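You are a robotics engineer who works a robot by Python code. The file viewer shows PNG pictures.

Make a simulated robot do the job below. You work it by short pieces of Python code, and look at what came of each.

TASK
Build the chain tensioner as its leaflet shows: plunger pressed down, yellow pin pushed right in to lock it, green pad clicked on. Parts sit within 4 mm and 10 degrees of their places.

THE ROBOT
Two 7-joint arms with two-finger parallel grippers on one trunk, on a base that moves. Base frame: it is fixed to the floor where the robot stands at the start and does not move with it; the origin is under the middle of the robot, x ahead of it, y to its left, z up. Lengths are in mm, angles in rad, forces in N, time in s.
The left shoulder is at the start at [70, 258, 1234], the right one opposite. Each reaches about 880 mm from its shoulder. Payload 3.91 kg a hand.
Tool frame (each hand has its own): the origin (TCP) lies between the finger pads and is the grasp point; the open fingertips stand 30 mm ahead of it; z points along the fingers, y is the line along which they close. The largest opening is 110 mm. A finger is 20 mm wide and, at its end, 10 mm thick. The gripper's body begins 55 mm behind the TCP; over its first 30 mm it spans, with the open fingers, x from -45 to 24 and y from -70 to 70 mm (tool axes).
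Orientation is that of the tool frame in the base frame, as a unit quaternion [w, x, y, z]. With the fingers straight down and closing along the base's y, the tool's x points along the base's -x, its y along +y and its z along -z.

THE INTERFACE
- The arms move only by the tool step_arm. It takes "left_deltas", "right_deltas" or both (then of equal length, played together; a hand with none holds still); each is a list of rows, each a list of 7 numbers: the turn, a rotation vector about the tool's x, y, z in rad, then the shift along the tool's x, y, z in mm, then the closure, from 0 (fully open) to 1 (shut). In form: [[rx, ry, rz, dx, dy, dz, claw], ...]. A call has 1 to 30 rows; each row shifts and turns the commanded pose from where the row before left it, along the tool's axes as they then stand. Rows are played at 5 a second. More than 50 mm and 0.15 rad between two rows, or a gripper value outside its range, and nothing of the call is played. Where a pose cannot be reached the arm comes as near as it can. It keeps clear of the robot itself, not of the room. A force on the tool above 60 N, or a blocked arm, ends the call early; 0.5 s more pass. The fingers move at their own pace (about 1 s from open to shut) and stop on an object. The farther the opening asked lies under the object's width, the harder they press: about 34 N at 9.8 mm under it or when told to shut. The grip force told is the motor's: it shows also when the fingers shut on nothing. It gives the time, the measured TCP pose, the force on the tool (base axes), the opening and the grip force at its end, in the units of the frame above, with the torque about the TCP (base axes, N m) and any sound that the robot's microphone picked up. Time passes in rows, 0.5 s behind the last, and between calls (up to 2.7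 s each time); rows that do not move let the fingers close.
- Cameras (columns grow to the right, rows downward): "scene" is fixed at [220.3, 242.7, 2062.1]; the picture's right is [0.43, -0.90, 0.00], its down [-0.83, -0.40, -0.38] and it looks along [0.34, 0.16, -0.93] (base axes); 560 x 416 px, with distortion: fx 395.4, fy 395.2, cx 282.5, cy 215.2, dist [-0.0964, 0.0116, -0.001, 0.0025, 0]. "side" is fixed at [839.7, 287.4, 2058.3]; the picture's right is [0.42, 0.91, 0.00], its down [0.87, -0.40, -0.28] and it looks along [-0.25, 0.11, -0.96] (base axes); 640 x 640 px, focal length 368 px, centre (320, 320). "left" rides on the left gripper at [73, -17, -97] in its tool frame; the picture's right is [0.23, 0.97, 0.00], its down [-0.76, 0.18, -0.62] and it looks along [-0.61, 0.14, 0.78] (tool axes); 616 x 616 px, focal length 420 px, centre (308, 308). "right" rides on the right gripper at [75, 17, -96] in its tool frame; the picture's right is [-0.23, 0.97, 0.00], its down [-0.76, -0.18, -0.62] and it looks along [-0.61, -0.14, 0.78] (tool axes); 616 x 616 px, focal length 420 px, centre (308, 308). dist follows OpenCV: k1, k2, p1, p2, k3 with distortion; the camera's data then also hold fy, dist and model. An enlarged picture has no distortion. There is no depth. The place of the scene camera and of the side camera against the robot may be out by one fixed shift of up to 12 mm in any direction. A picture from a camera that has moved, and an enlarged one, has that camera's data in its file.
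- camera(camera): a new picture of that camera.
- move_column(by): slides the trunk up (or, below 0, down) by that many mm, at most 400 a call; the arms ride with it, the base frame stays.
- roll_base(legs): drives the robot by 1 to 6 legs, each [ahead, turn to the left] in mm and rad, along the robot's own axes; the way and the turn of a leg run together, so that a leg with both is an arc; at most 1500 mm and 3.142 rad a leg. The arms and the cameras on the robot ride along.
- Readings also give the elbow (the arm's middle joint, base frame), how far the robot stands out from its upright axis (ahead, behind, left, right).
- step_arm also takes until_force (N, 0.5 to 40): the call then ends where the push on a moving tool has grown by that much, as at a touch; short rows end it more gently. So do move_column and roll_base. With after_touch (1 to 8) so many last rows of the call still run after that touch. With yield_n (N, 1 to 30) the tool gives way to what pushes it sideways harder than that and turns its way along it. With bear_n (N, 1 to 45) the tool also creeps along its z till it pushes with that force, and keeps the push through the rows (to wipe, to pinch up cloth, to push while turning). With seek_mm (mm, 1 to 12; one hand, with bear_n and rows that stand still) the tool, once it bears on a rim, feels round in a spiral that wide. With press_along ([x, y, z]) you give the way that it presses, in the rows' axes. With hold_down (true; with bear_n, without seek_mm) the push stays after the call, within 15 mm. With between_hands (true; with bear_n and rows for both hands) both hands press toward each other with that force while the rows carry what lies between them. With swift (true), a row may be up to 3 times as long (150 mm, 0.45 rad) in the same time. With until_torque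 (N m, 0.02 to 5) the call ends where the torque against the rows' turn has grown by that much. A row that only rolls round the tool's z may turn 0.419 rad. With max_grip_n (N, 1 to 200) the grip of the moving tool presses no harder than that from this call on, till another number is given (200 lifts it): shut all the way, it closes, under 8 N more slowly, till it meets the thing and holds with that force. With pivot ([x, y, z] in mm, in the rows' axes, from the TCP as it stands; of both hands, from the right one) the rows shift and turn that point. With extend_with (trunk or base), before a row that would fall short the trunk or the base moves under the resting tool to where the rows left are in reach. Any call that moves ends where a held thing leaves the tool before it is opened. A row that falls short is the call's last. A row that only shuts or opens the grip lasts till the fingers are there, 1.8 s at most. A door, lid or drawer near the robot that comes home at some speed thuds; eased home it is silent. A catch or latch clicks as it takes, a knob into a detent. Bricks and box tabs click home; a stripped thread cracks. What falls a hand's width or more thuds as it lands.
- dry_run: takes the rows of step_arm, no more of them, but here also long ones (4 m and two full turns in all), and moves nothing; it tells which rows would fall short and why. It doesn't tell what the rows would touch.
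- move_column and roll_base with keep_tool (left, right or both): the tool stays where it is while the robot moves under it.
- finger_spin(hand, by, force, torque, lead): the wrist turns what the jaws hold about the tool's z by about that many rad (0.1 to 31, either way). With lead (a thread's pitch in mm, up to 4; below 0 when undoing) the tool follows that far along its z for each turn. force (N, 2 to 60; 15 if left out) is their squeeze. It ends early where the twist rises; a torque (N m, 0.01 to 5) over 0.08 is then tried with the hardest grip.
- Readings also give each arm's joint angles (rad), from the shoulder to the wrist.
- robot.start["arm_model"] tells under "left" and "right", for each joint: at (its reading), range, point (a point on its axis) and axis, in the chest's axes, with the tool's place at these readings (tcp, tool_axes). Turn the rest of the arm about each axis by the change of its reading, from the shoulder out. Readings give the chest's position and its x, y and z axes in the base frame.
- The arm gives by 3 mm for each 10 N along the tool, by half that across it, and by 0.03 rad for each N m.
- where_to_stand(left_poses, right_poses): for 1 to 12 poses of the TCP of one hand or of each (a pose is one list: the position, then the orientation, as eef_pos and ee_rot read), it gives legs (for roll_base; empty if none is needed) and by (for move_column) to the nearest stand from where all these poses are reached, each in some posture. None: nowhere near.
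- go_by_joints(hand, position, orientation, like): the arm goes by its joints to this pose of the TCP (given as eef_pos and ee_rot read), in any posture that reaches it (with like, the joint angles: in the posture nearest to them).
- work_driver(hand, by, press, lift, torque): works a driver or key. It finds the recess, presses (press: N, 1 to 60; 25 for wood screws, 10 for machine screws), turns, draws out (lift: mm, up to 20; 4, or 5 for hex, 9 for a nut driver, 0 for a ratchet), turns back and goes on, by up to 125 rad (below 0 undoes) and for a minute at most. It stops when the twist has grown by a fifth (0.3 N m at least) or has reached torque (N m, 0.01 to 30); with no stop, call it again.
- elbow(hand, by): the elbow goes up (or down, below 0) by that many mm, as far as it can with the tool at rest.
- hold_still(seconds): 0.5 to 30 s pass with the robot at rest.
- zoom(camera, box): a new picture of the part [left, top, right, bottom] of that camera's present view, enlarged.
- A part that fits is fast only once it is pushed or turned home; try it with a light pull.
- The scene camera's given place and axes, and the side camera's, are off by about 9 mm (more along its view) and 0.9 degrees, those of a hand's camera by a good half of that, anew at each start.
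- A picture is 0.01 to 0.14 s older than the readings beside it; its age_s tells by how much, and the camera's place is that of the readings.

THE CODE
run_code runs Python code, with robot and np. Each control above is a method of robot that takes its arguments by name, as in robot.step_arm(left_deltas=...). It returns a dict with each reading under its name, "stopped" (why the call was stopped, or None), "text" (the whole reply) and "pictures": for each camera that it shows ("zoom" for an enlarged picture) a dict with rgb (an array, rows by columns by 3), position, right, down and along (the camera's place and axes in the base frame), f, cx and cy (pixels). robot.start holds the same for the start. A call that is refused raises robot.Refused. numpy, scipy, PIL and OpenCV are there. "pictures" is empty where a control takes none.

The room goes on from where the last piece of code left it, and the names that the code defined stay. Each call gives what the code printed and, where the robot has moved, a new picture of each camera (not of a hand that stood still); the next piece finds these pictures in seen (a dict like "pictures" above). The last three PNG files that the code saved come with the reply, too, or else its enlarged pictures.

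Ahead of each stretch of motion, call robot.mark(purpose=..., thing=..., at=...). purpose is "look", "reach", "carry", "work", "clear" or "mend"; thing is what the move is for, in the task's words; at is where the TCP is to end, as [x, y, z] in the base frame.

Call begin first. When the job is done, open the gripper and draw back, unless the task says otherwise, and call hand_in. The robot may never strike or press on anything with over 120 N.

Request:
begin()

```text
The code runs in /workdir/runs/start0.
clock: 0.0
left_eef_pos: [388.5, 499.7, 1119.6]
left_ee_rot: [0.0, 0.0, 1.0, 0.0]
left_ft_force: [0.0, -1.1, -0.6]
left_torque: [0.02, -0.04, -0.06]
left_finger_gap: 110.0
left_finger_force: 0.1
left_joint angles: [-0.298, 2.138, 0.305, 2.032, -1.272, 0.459, 2.276]
left_elbow: [159.2, 570.4, 1428.5]
right_eef_pos: [314.9, 36.4, 1207.0]
right_ee_rot: [0.0, 0.0, 1.0, -0.001]
right_ft_force: [-0.1, 0.2, -0.5]
right_torque: [-0.06, 0.0, 0.02]
right_finger_gap: 109.9
right_finger_force: 0.1
right_joint angles: [2.337, -0.051, -1.496, 1.981, -1.225, 0.696, -2.524]
right_elbow: [340.7, -208.5, 1497.7]
trunk travel left (down, up): [-744.0, 196.0]
robot x, y, heading: [-2.3, -3.2, 0.0]
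stands out: [443.0, 284.0, 658.0, 323.0]
chest position: [0.3, -0.7, 1233.7]
chest axes: [[1.0, 0.0, -0.0001], [0.0, 1.0, -0.0003], [0.0001, 0.0003, 1.0]]
at 0 s; pictures: scene, right, left, side
```

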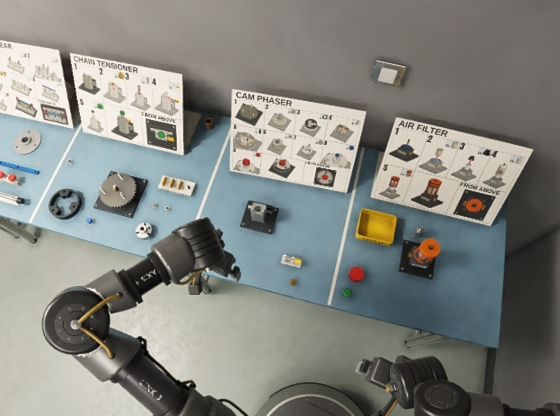

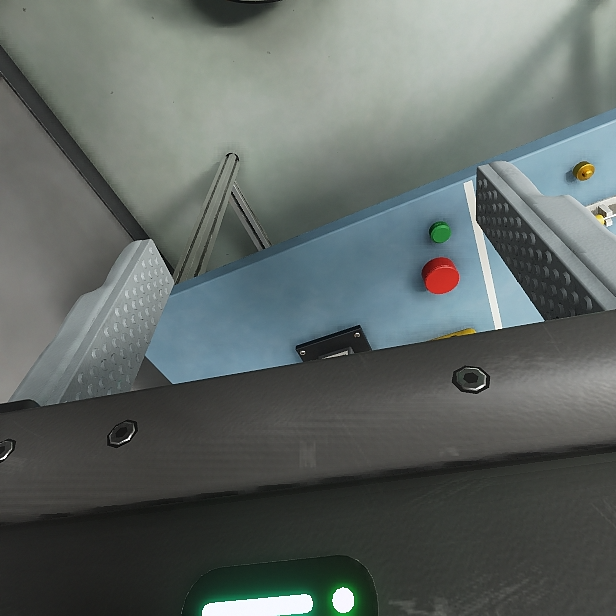

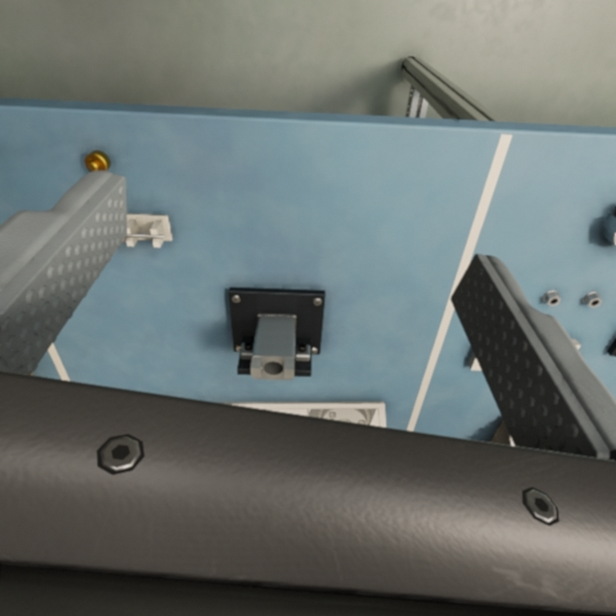

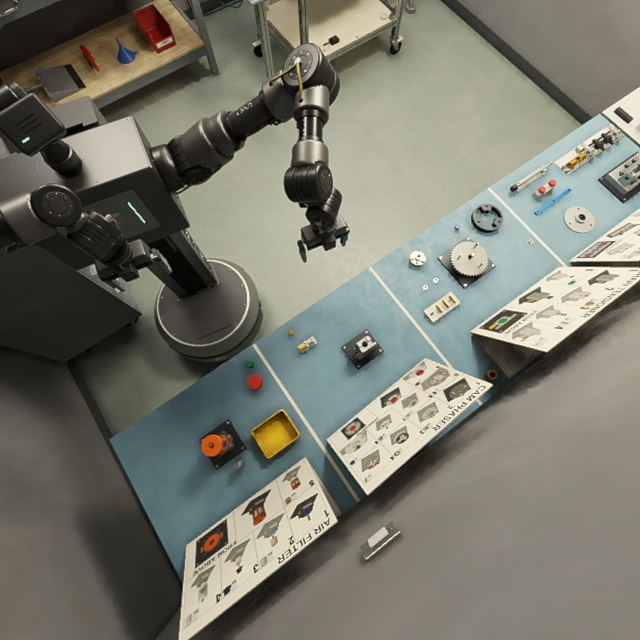

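```python
from PIL import Image
def z(cam, box, name):
    r = robot.zoom(camera=cam, box=box)
    p = r['pictures']['zoom']
    Image.fromarray(p['rgb']).save(name)
    return p
p1=z('scene',[65,45,190,165],'a.png')
print(p1['rgb'].shape, {k:v for k,v in p1.items() if k!='rgb'})
p2=z('scene',[220,180,380,310],'b.png')
p3=z('scene',[225,85,370,200],'c.png')
print(robot.start.keys())
```

```text
(414, 560, 3) {'position': array([ 220.3,  242.7, 2062.1]), 'right': array([ 0.4342, -0.9008,  0.    ]), 'down': array([-0.8334, -0.4017, -0.3797]), 'along': array([ 0.342 ,  0.1649, -0.9251]), 'f': 1272.0, 'cx': 799.6, 'cy': 576.3, 'age_s': 0.087}
dict_keys(['stopped', 'text', 'clock', 'left_eef_pos', 'left_ee_rot', 'left_ft_force', 'left_torque', 'left_finger_gap', 'left_finger_force', 'left_joint angles', 'left_elbow', 'right_eef_pos', 'right_ee_rot', 'right_ft_force', 'right_torque', 'right_finger_gap', 'right_finger_force', 'right_joint angles', 'right_elbow', 'trunk travel left (down, up)', 'robot x, y, heading', 'stands out', 'chest position', 'chest axes', 'pictures', 'arm_model'])
at 0 s; pictures: a.png, b.png, c.png
```

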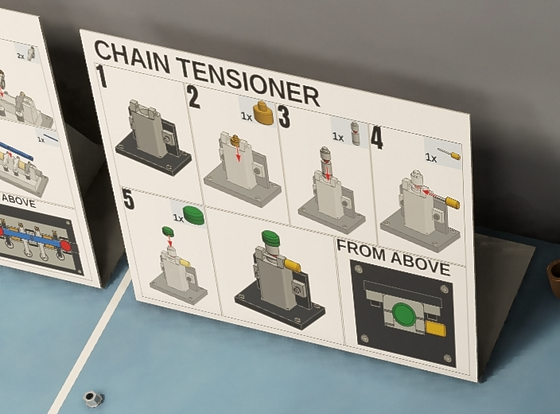

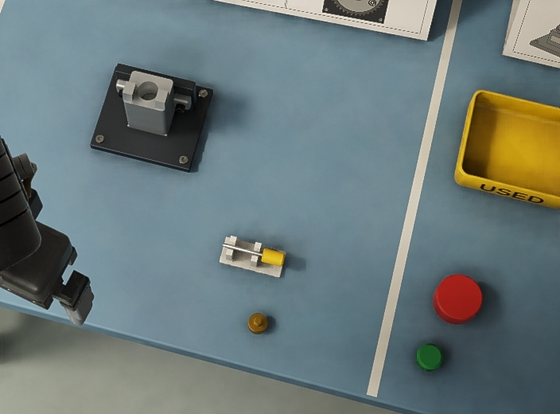

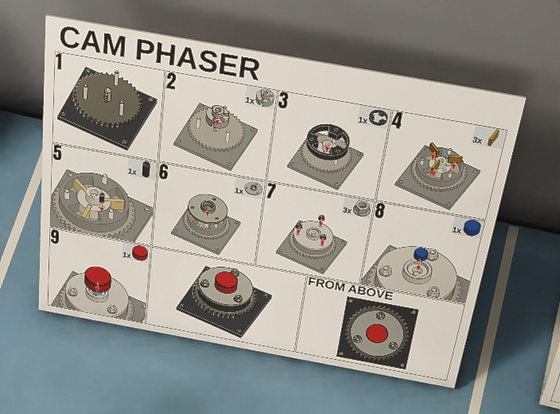

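```python
def zz(cam, box, name, s=2):
    r = robot.zoom(camera=cam, box=box)
    p = r['pictures']['zoom']
    im=Image.fromarray(p['rgb'])
    im.resize((im.width*s, im.height*s), Image.LANCZOS).save(name)
    return p
p1=zz('scene',[72,60,135,110],'a.png')
p2=zz('scene',[120,68,186,120],'b.png')
p3=zz('scene',[78,98,186,158],'c.png')
```

```text
at 0 s; pictures: a.png, b.png, c.png
```

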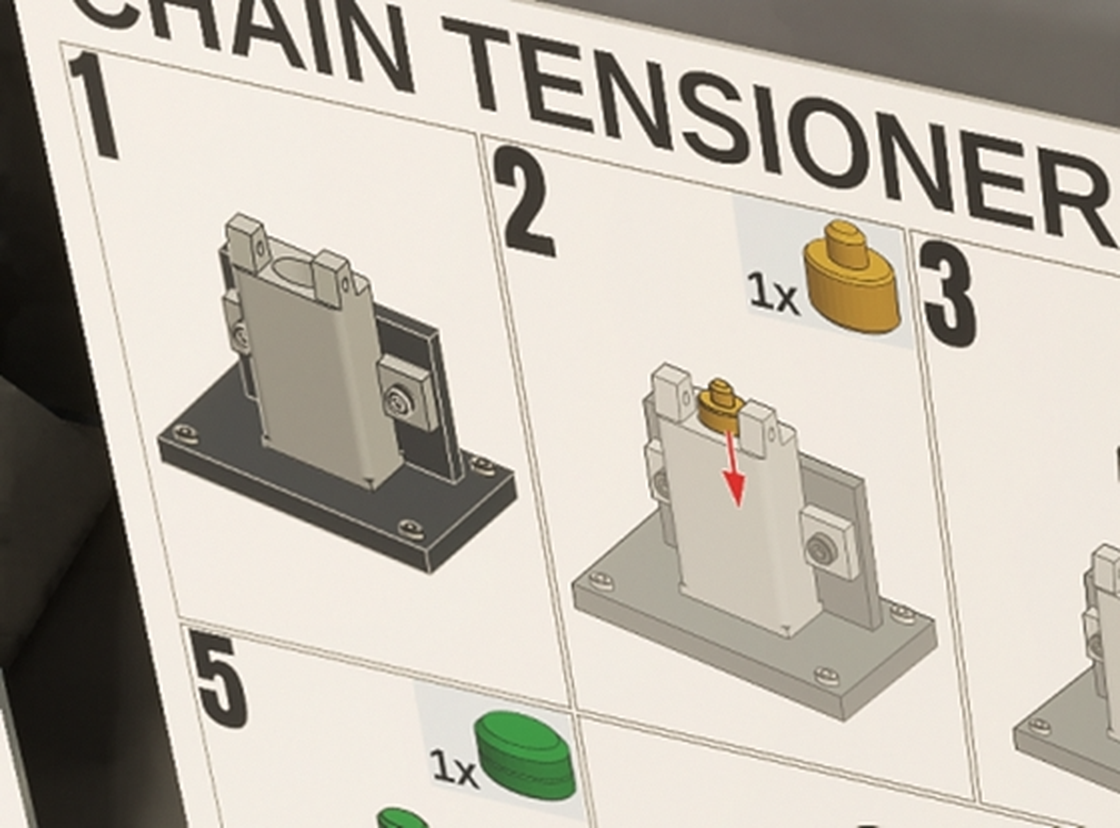

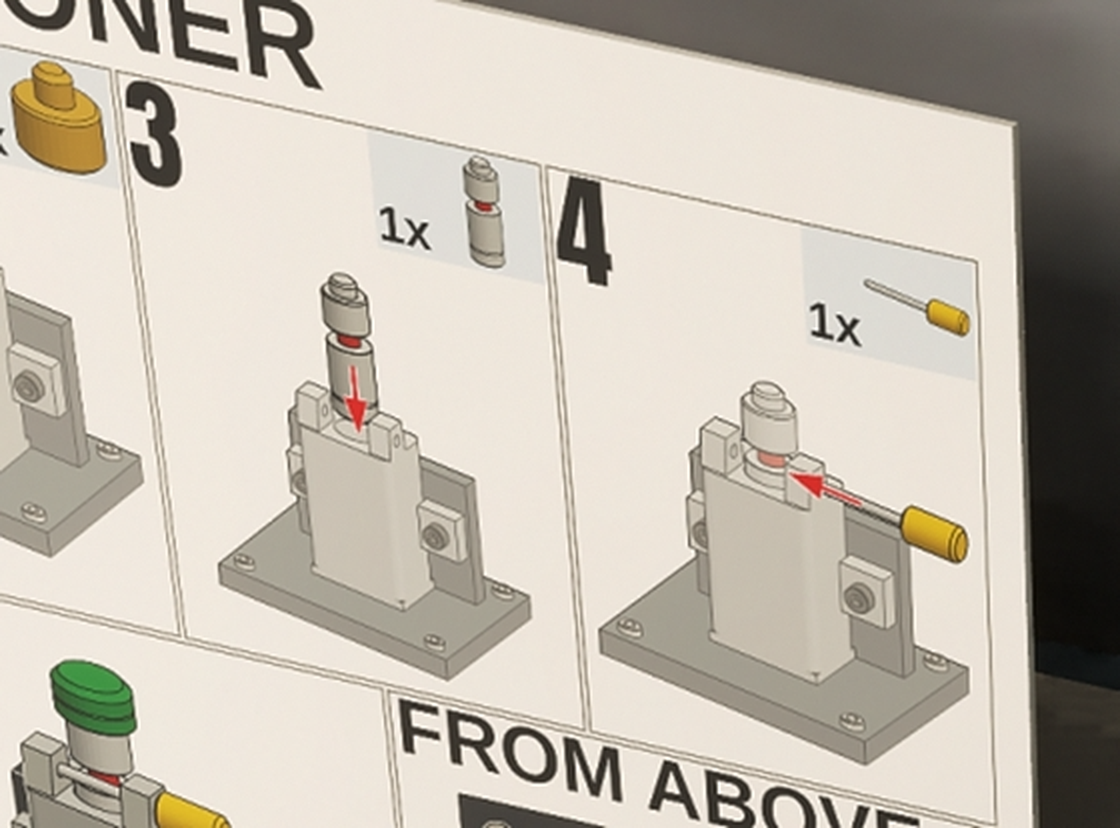

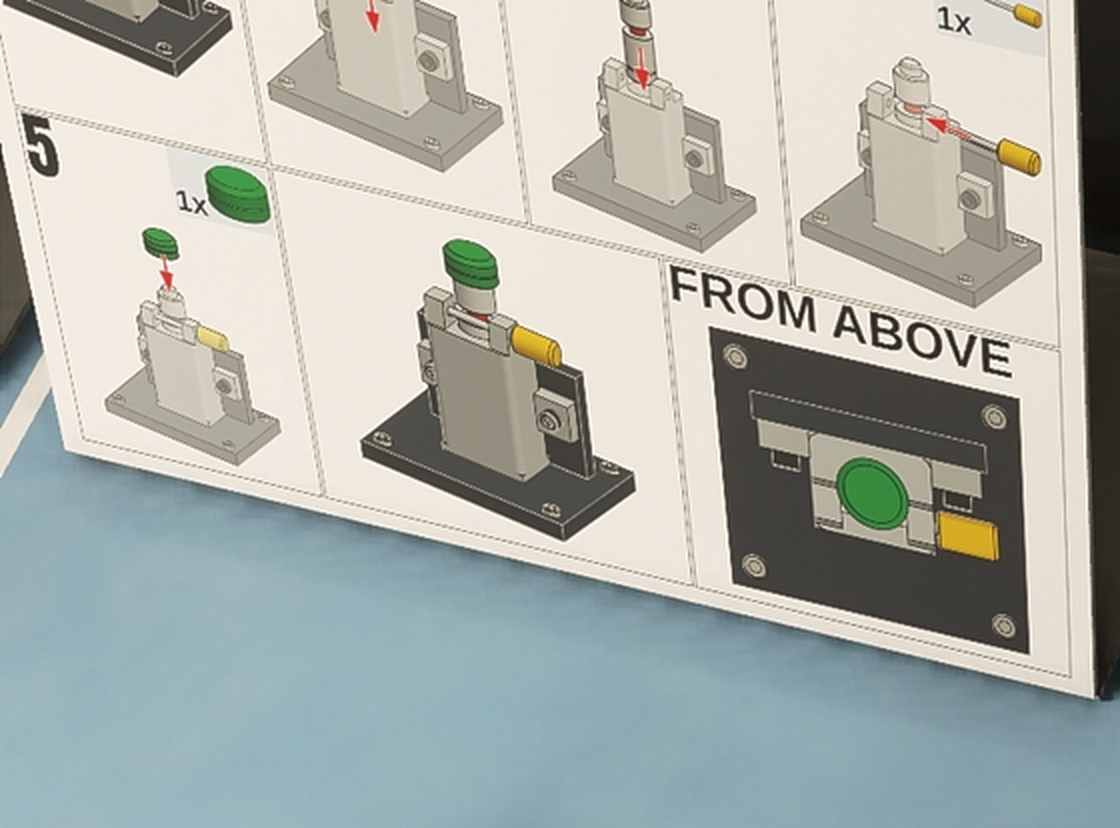

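```python
p1=zz('scene',[335,200,465,305],'a.png')
p2=zz('scene',[40,140,215,255],'b.png')
p3=zz('side',[180,340,320,490],'c.png')
```

```text
at 0 s; pictures: a.png, b.png, c.png
```

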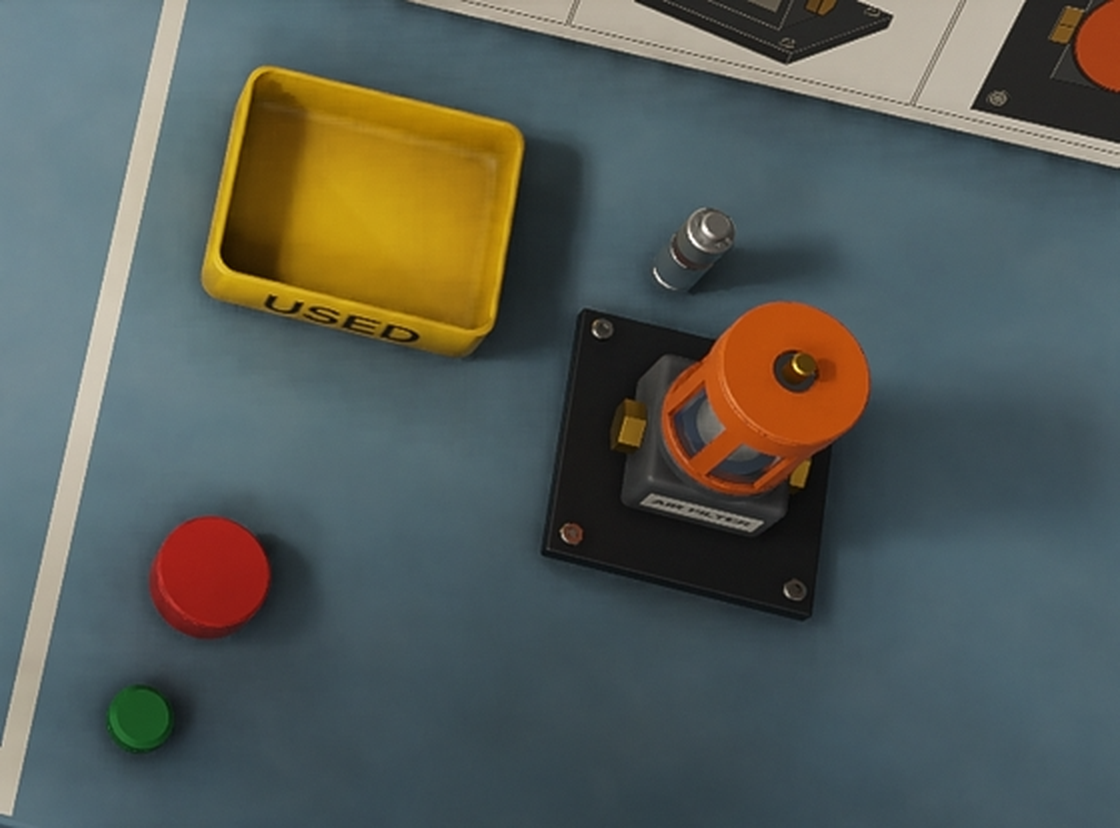

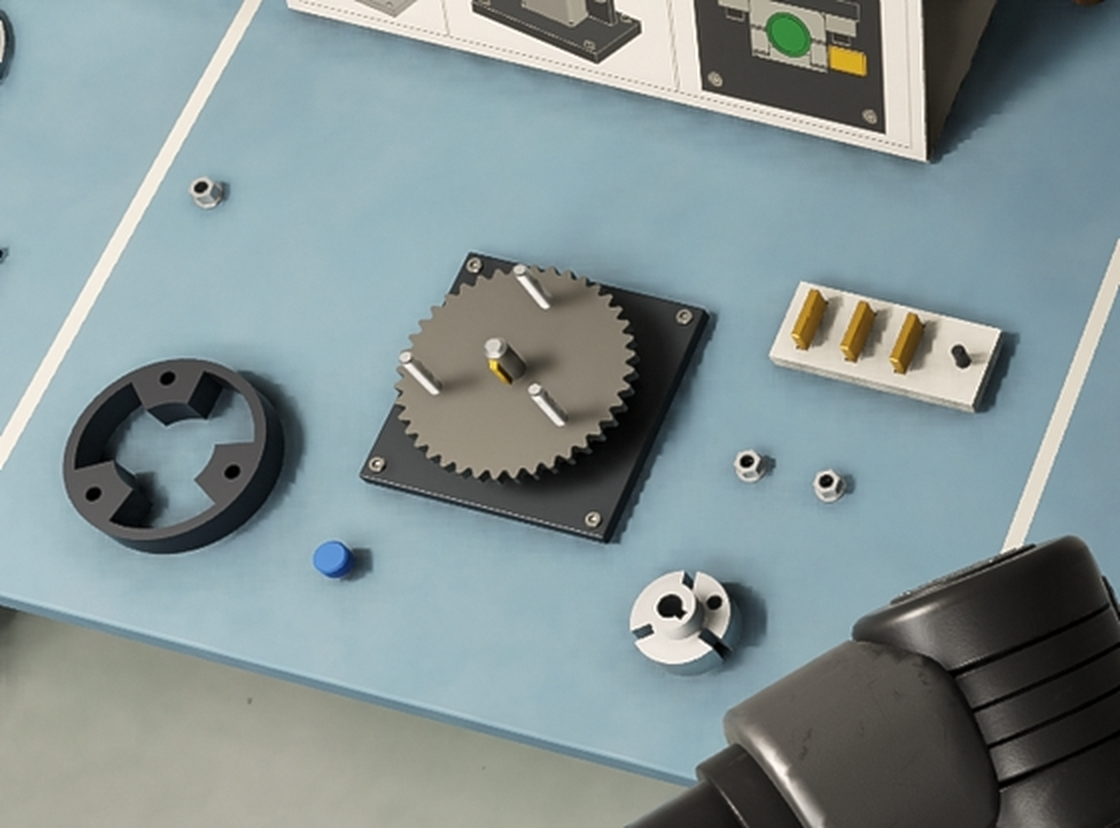

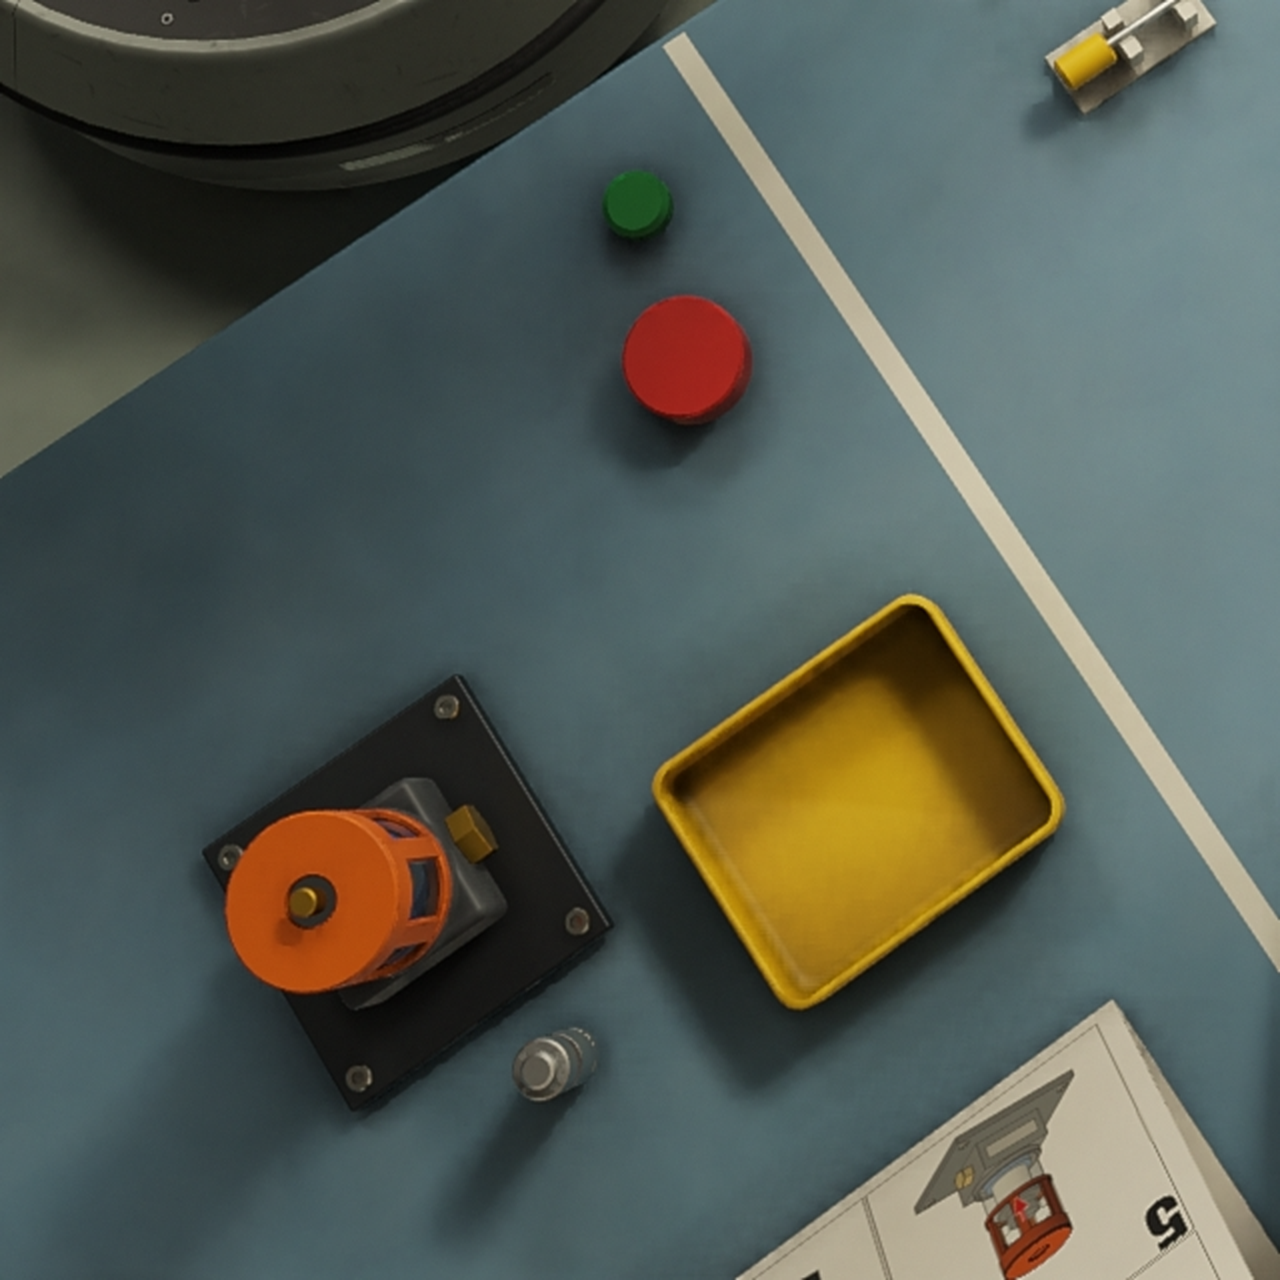

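```python
from scipy.spatial.transform import Rotation as Rot
np.set_printoptions(precision=2, suppress=True)
def ray(p,u,v):
    d=np.array(p['along'])+np.array(p['right'])*(u-p['cx'])/p['f']+np.array(p['down'])*(v-p['cy'])/p.get('fy',p['f'])
    return np.array(p['position'],float), d/np.linalg.norm(d)
def tri(*rays):
    A=np.zeros((3,3));b=np.zeros(3)
    for o,d in rays:
        M=np.eye(3)-np.outer(d,d);A+=M;b+=M@o
    x=np.linalg.solve(A,b)
    return x,[round(float(np.linalg.norm(np.cross(x-o,d))),2) for o,d in rays]
def onz(p,u,v,z):
    o,d=ray(p,u,v);return o+d*(z-o[2])/d[2]
def proj(p,X):
    X=np.array(X,float)-np.array(p['position']);w=X@np.array(p['along'])
    return np.array([p['cx']+p['f']*(X@np.array(p['right']))/w,p['cy']+p['f']*(X@np.array(p['down']))/w])
Hs=zz('scene',[232,192,290,238],'a.png')
Hd=zz('side',[335,322,390,377],'b.png')
Hl=zz('left',[215,275,335,395],'c.png')
for p in (Hs,Hd,Hl): print(p['rgb'].shape,{k:v for k,v in p.items() if k!='rgb'})
```

```text
(414, 560, 3) {'position': array([ 220.3,  242.7, 2062.1]), 'right': array([ 0.43, -0.9 ,  0.  ]), 'down': array([-0.83, -0.4 , -0.38]), 'along': array([ 0.34,  0.16, -0.93]), 'f': 3543.6, 'cx': 473.3, 'cy': 208.8, 'age_s': 0.087}
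(640, 640, 3) {'position': array([ 839.7,  287.4, 2058.3]), 'right': array([0.42, 0.91, 0.  ]), 'down': array([ 0.87, -0.4 , -0.28]), 'along': array([-0.25,  0.11, -0.96]), 'f': 4280.1, 'cx': -174.5, 'cy': -23.3, 'age_s': 0.088}
(616, 616, 3) {'position': array([ 316.6,  481. , 1217. ]), 'right': array([-0.23,  0.97, -0.  ]), 'down': array([0.76, 0.18, 0.62]), 'along': array([ 0.61,  0.14, -0.78]), 'f': 2156.0, 'cx': 477.4, 'cy': 169.4, 'age_s': 0.099}
at 0 s; pictures: a.png, b.png, c.png
```

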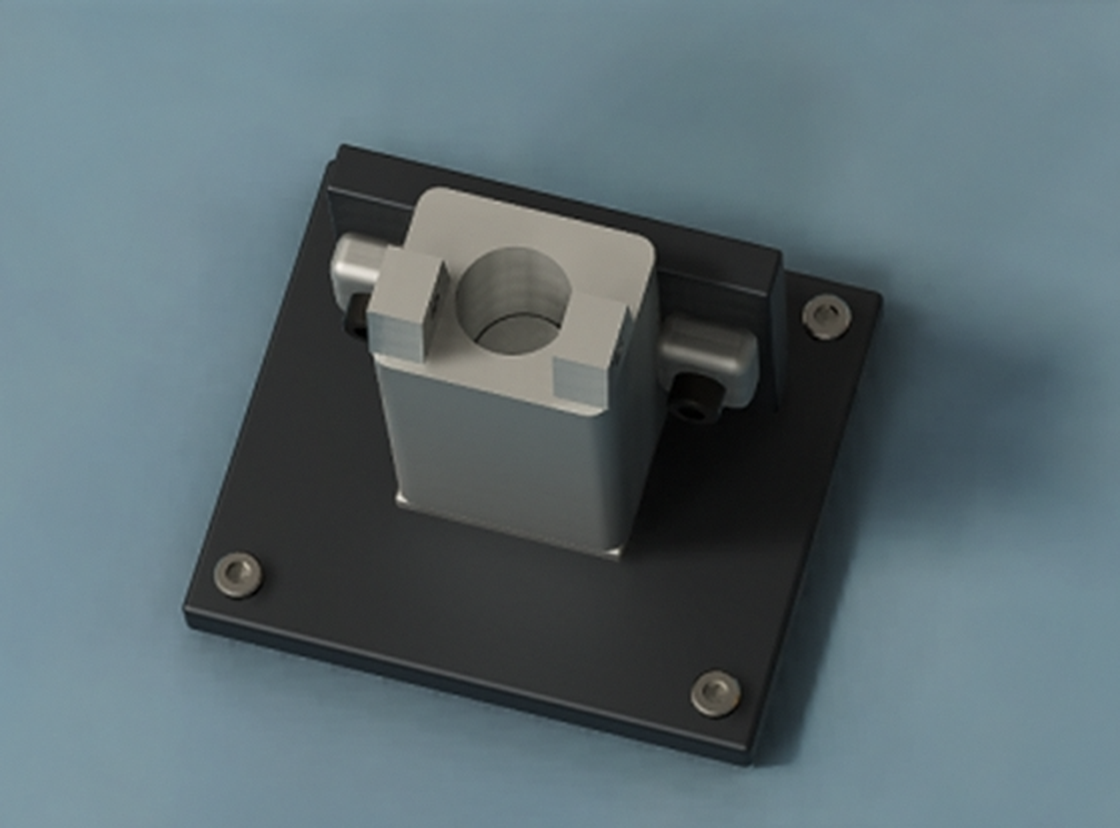

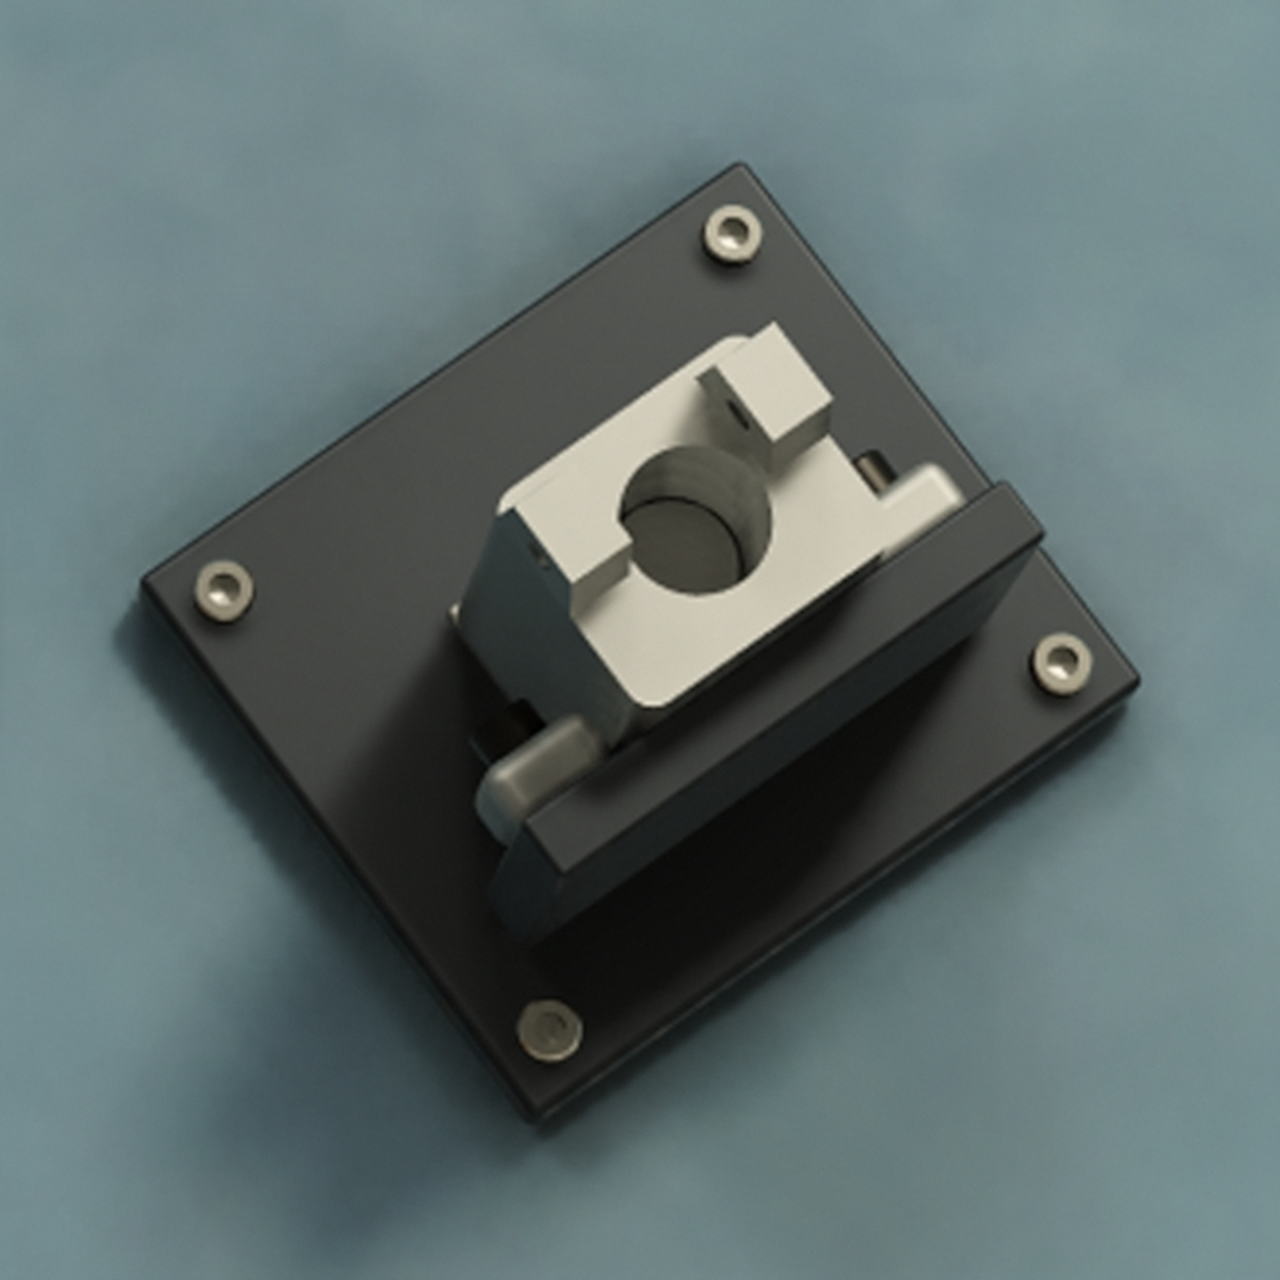

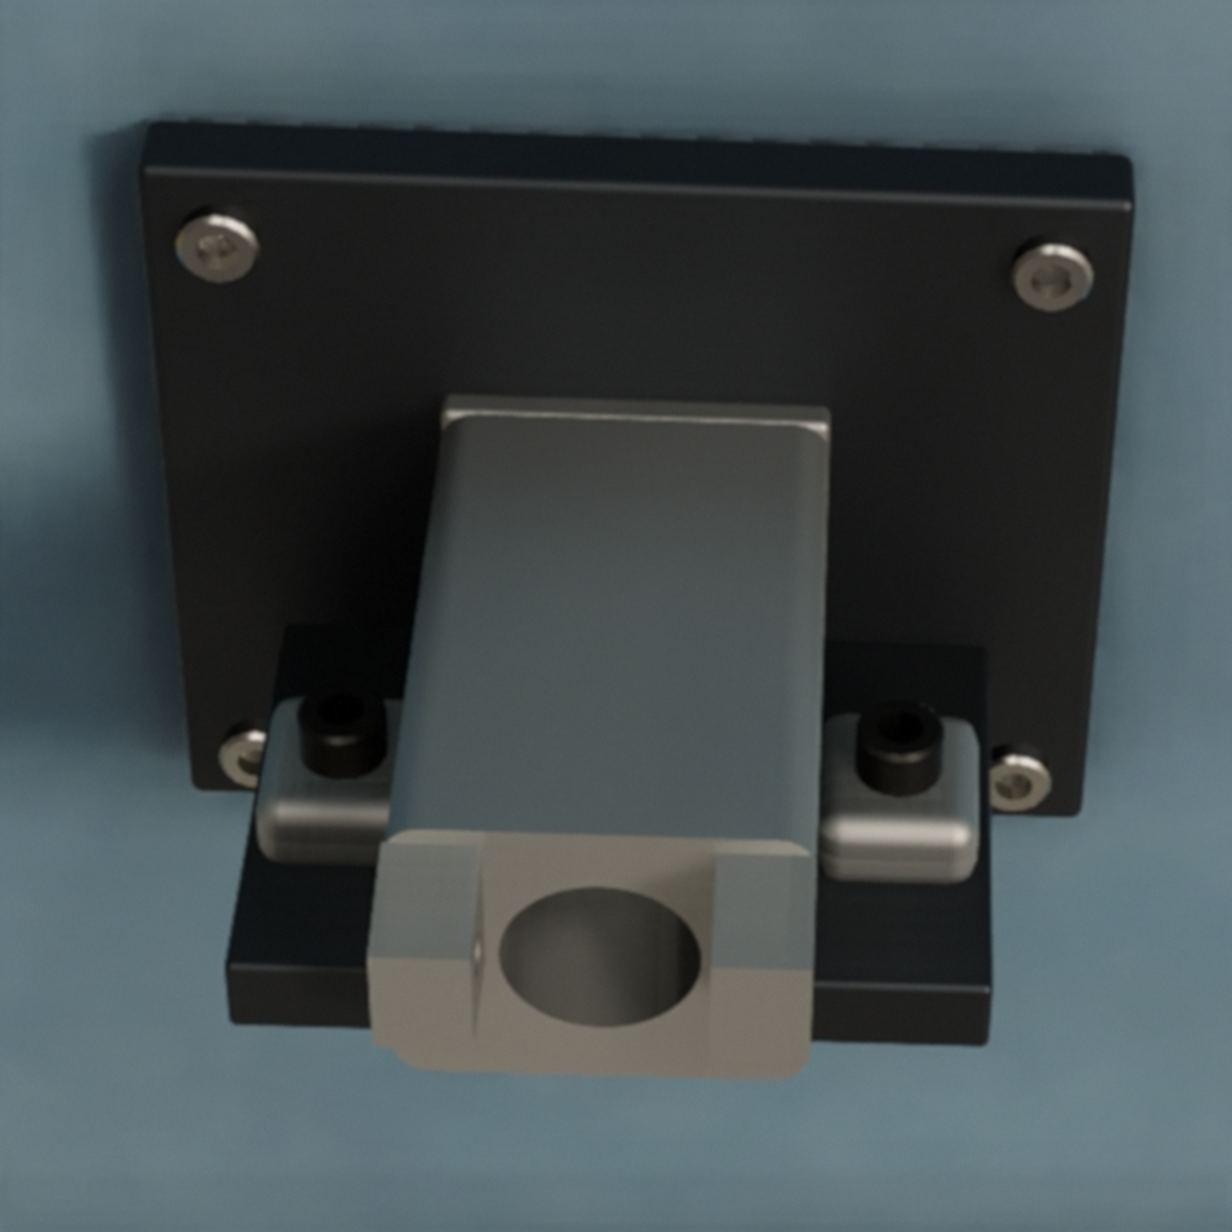

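```python
Ps=zz('scene',[264,248,322,292],'a.png')
Pd=zz('side',[275,315,325,365],'b.png')
Pl=zz('left',[70,140,190,260],'c.png')
def R2(p,u,v): return ray(p,(u+0.5)/2-0.5,(v+0.5)/2-0.5)
pts={'bore':[(Hs,514,300),(Hd,697,520),(Hl,600,956)],
 'sFL':[(Hs,238,574),(Hd,733,234),(Hl,1052,277)],
 'sFR':[(Hs,716,693),(Hd,223,590),(Hl,217,247)],
 'sBR':[(Hs,827,315),(Hd,550,1030),(Hl,254,759)],
 'sBL':[(Hd,1062,663),(Hl,1015,782)],
 'lugL_fo':[(Hs,368,311),(Hd,774,322),(Hl,811,969)],
 'lugL_fi':[(Hs,424,323),(Hd,718,364),(Hl,712,967)],
 'lugR_fo':[(Hs,608,372),(Hd,513,509),(Hl,369,958)],
 'lugR_fi':[(Hs,554,358),(Hl,471,960)],
}
for k,v in pts.items():
    print(k,tri(*[R2(*a) for a in v]), tri(*[R2(*a) for a in v[:2]]))
```

```text
bore (array([659.88, 527.7 , 881.96]), [17.16, 9.69, 9.79]) (array([661.68, 541.49, 830.94]), [4.79, 4.79])
sFL (array([613.37, 568.38, 804.88]), [16.47, 7.92, 9.88]) (array([612.26, 582.09, 756.68]), [4.77, 4.77])
sFR (array([629.91, 473.25, 809.05]), [17.1, 9.33, 10.37]) (array([630.54, 485.19, 758.05]), [5.38, 5.38])
sBR (array([708.56, 488.08, 812.12]), [17.93, 10.19, 10.45]) (array([712.79, 501.33, 756.43]), [5.39, 5.39])
sBL (array([701.23, 579.14, 811.51]), [0.9, 0.9]) (array([701.23, 579.14, 811.51]), [0.9, 0.9])
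lugL_fo (array([641.42, 547.35, 896.13]), [16.88, 9.4, 9.58]) (array([642.25, 561.39, 846.53]), [4.55, 4.55])
lugL_fi (array([643.55, 537.26, 896.29]), [16.75, 9.41, 9.57]) (array([644.55, 550.96, 846.77]), [4.39, 4.39])
lugR_fo (array([649.56, 502.26, 897.18]), [17.51, 10.24, 9.86]) (array([651.2 , 515.32, 845.24]), [5.05, 5.05])
lugR_fi (array([615.51, 506.17, 938.89]), [2.46, 2.46]) (array([615.51, 506.17, 938.89]), [2.46, 2.46])
at 0 s; pictures: a.png, b.png, c.png
```

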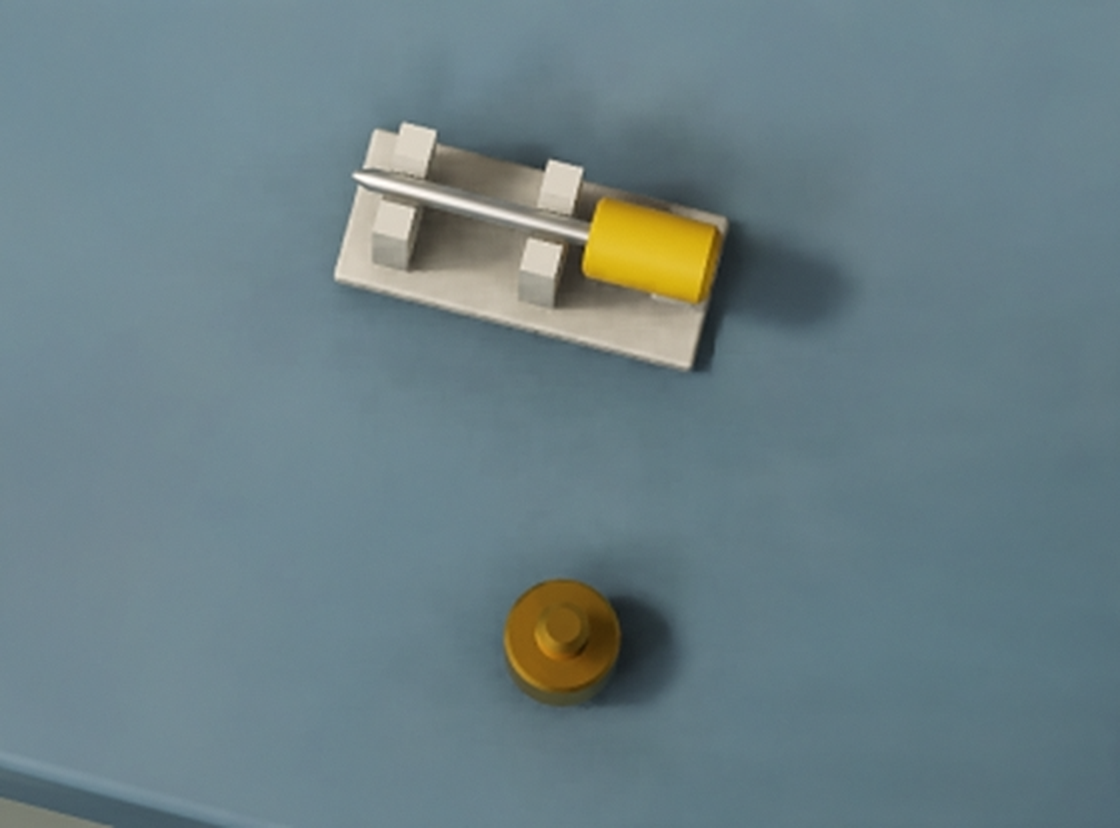

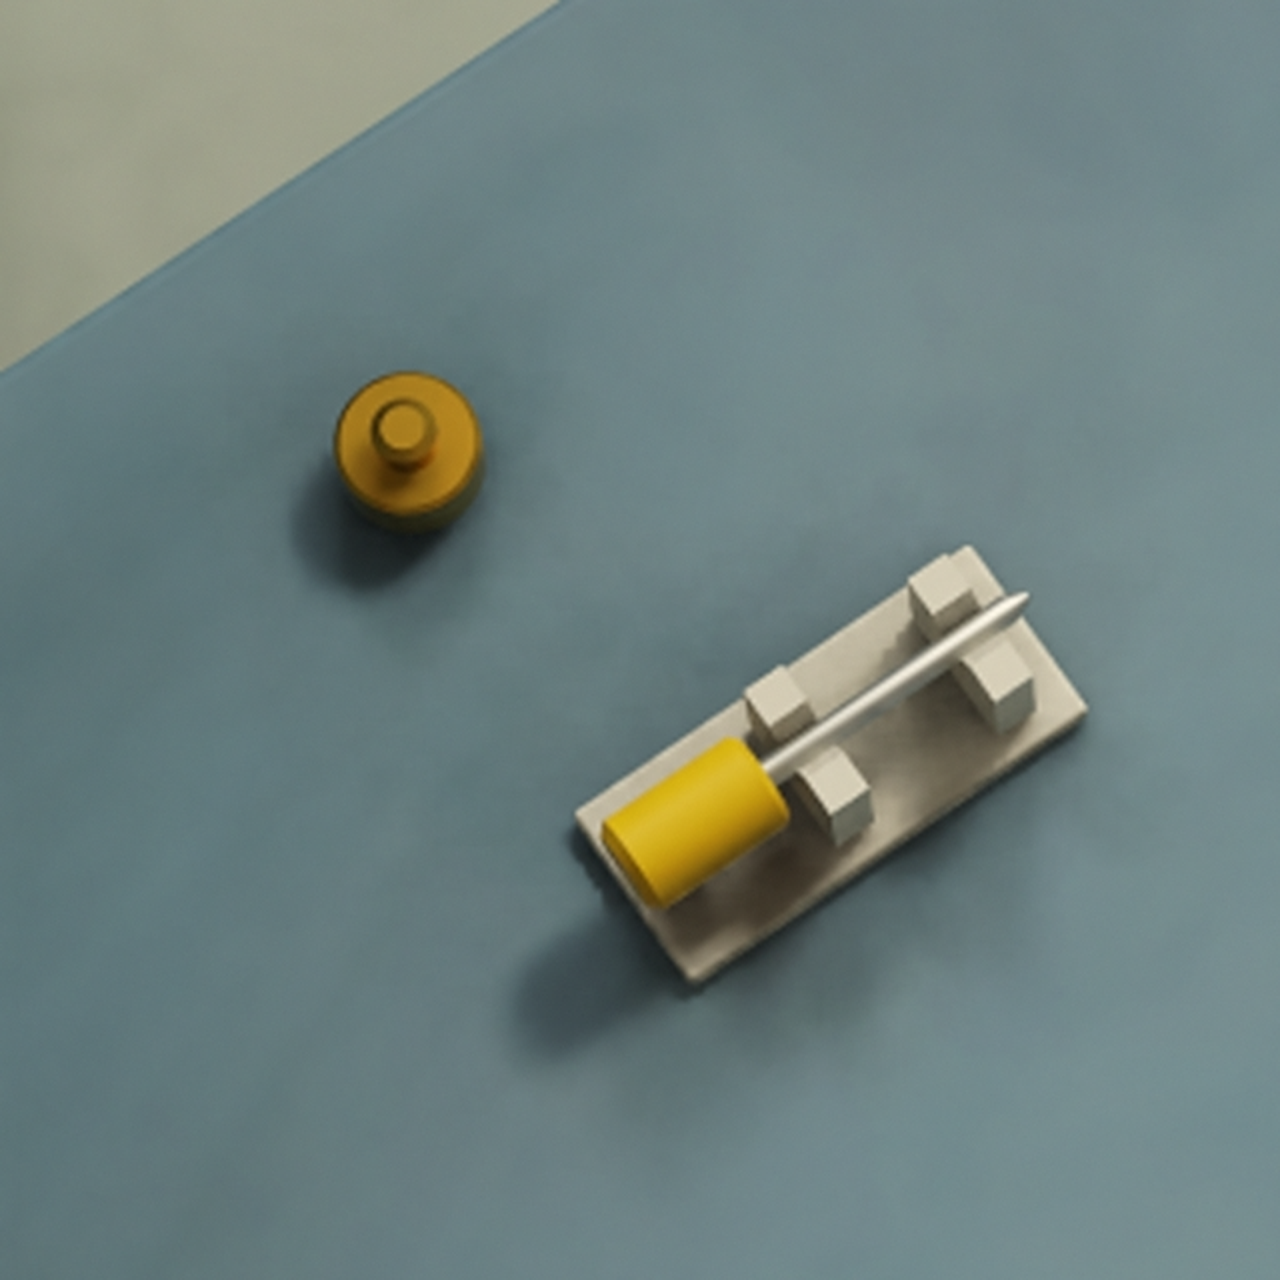

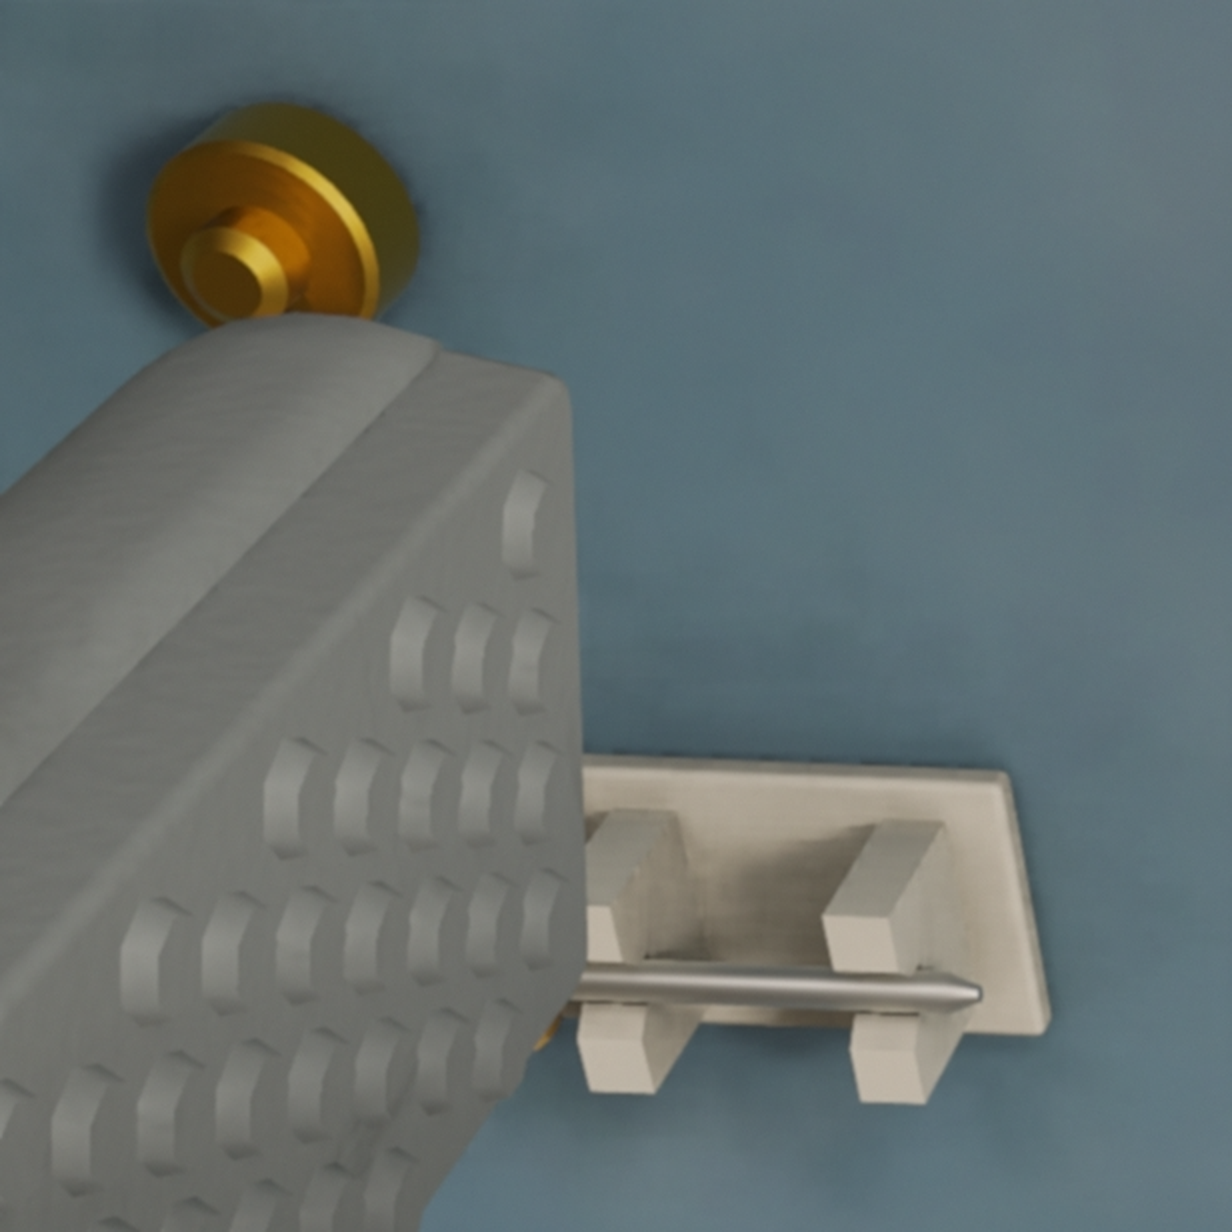

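```python
Rr1=zz('right',[400,165,530,295],'a.png')
Rr2=zz('right',[516,140,616,240],'b.png')
Rr3=zz('right',[280,290,380,390],'c.png')
```

```text
at 0 s; pictures: a.png, b.png, c.png
```

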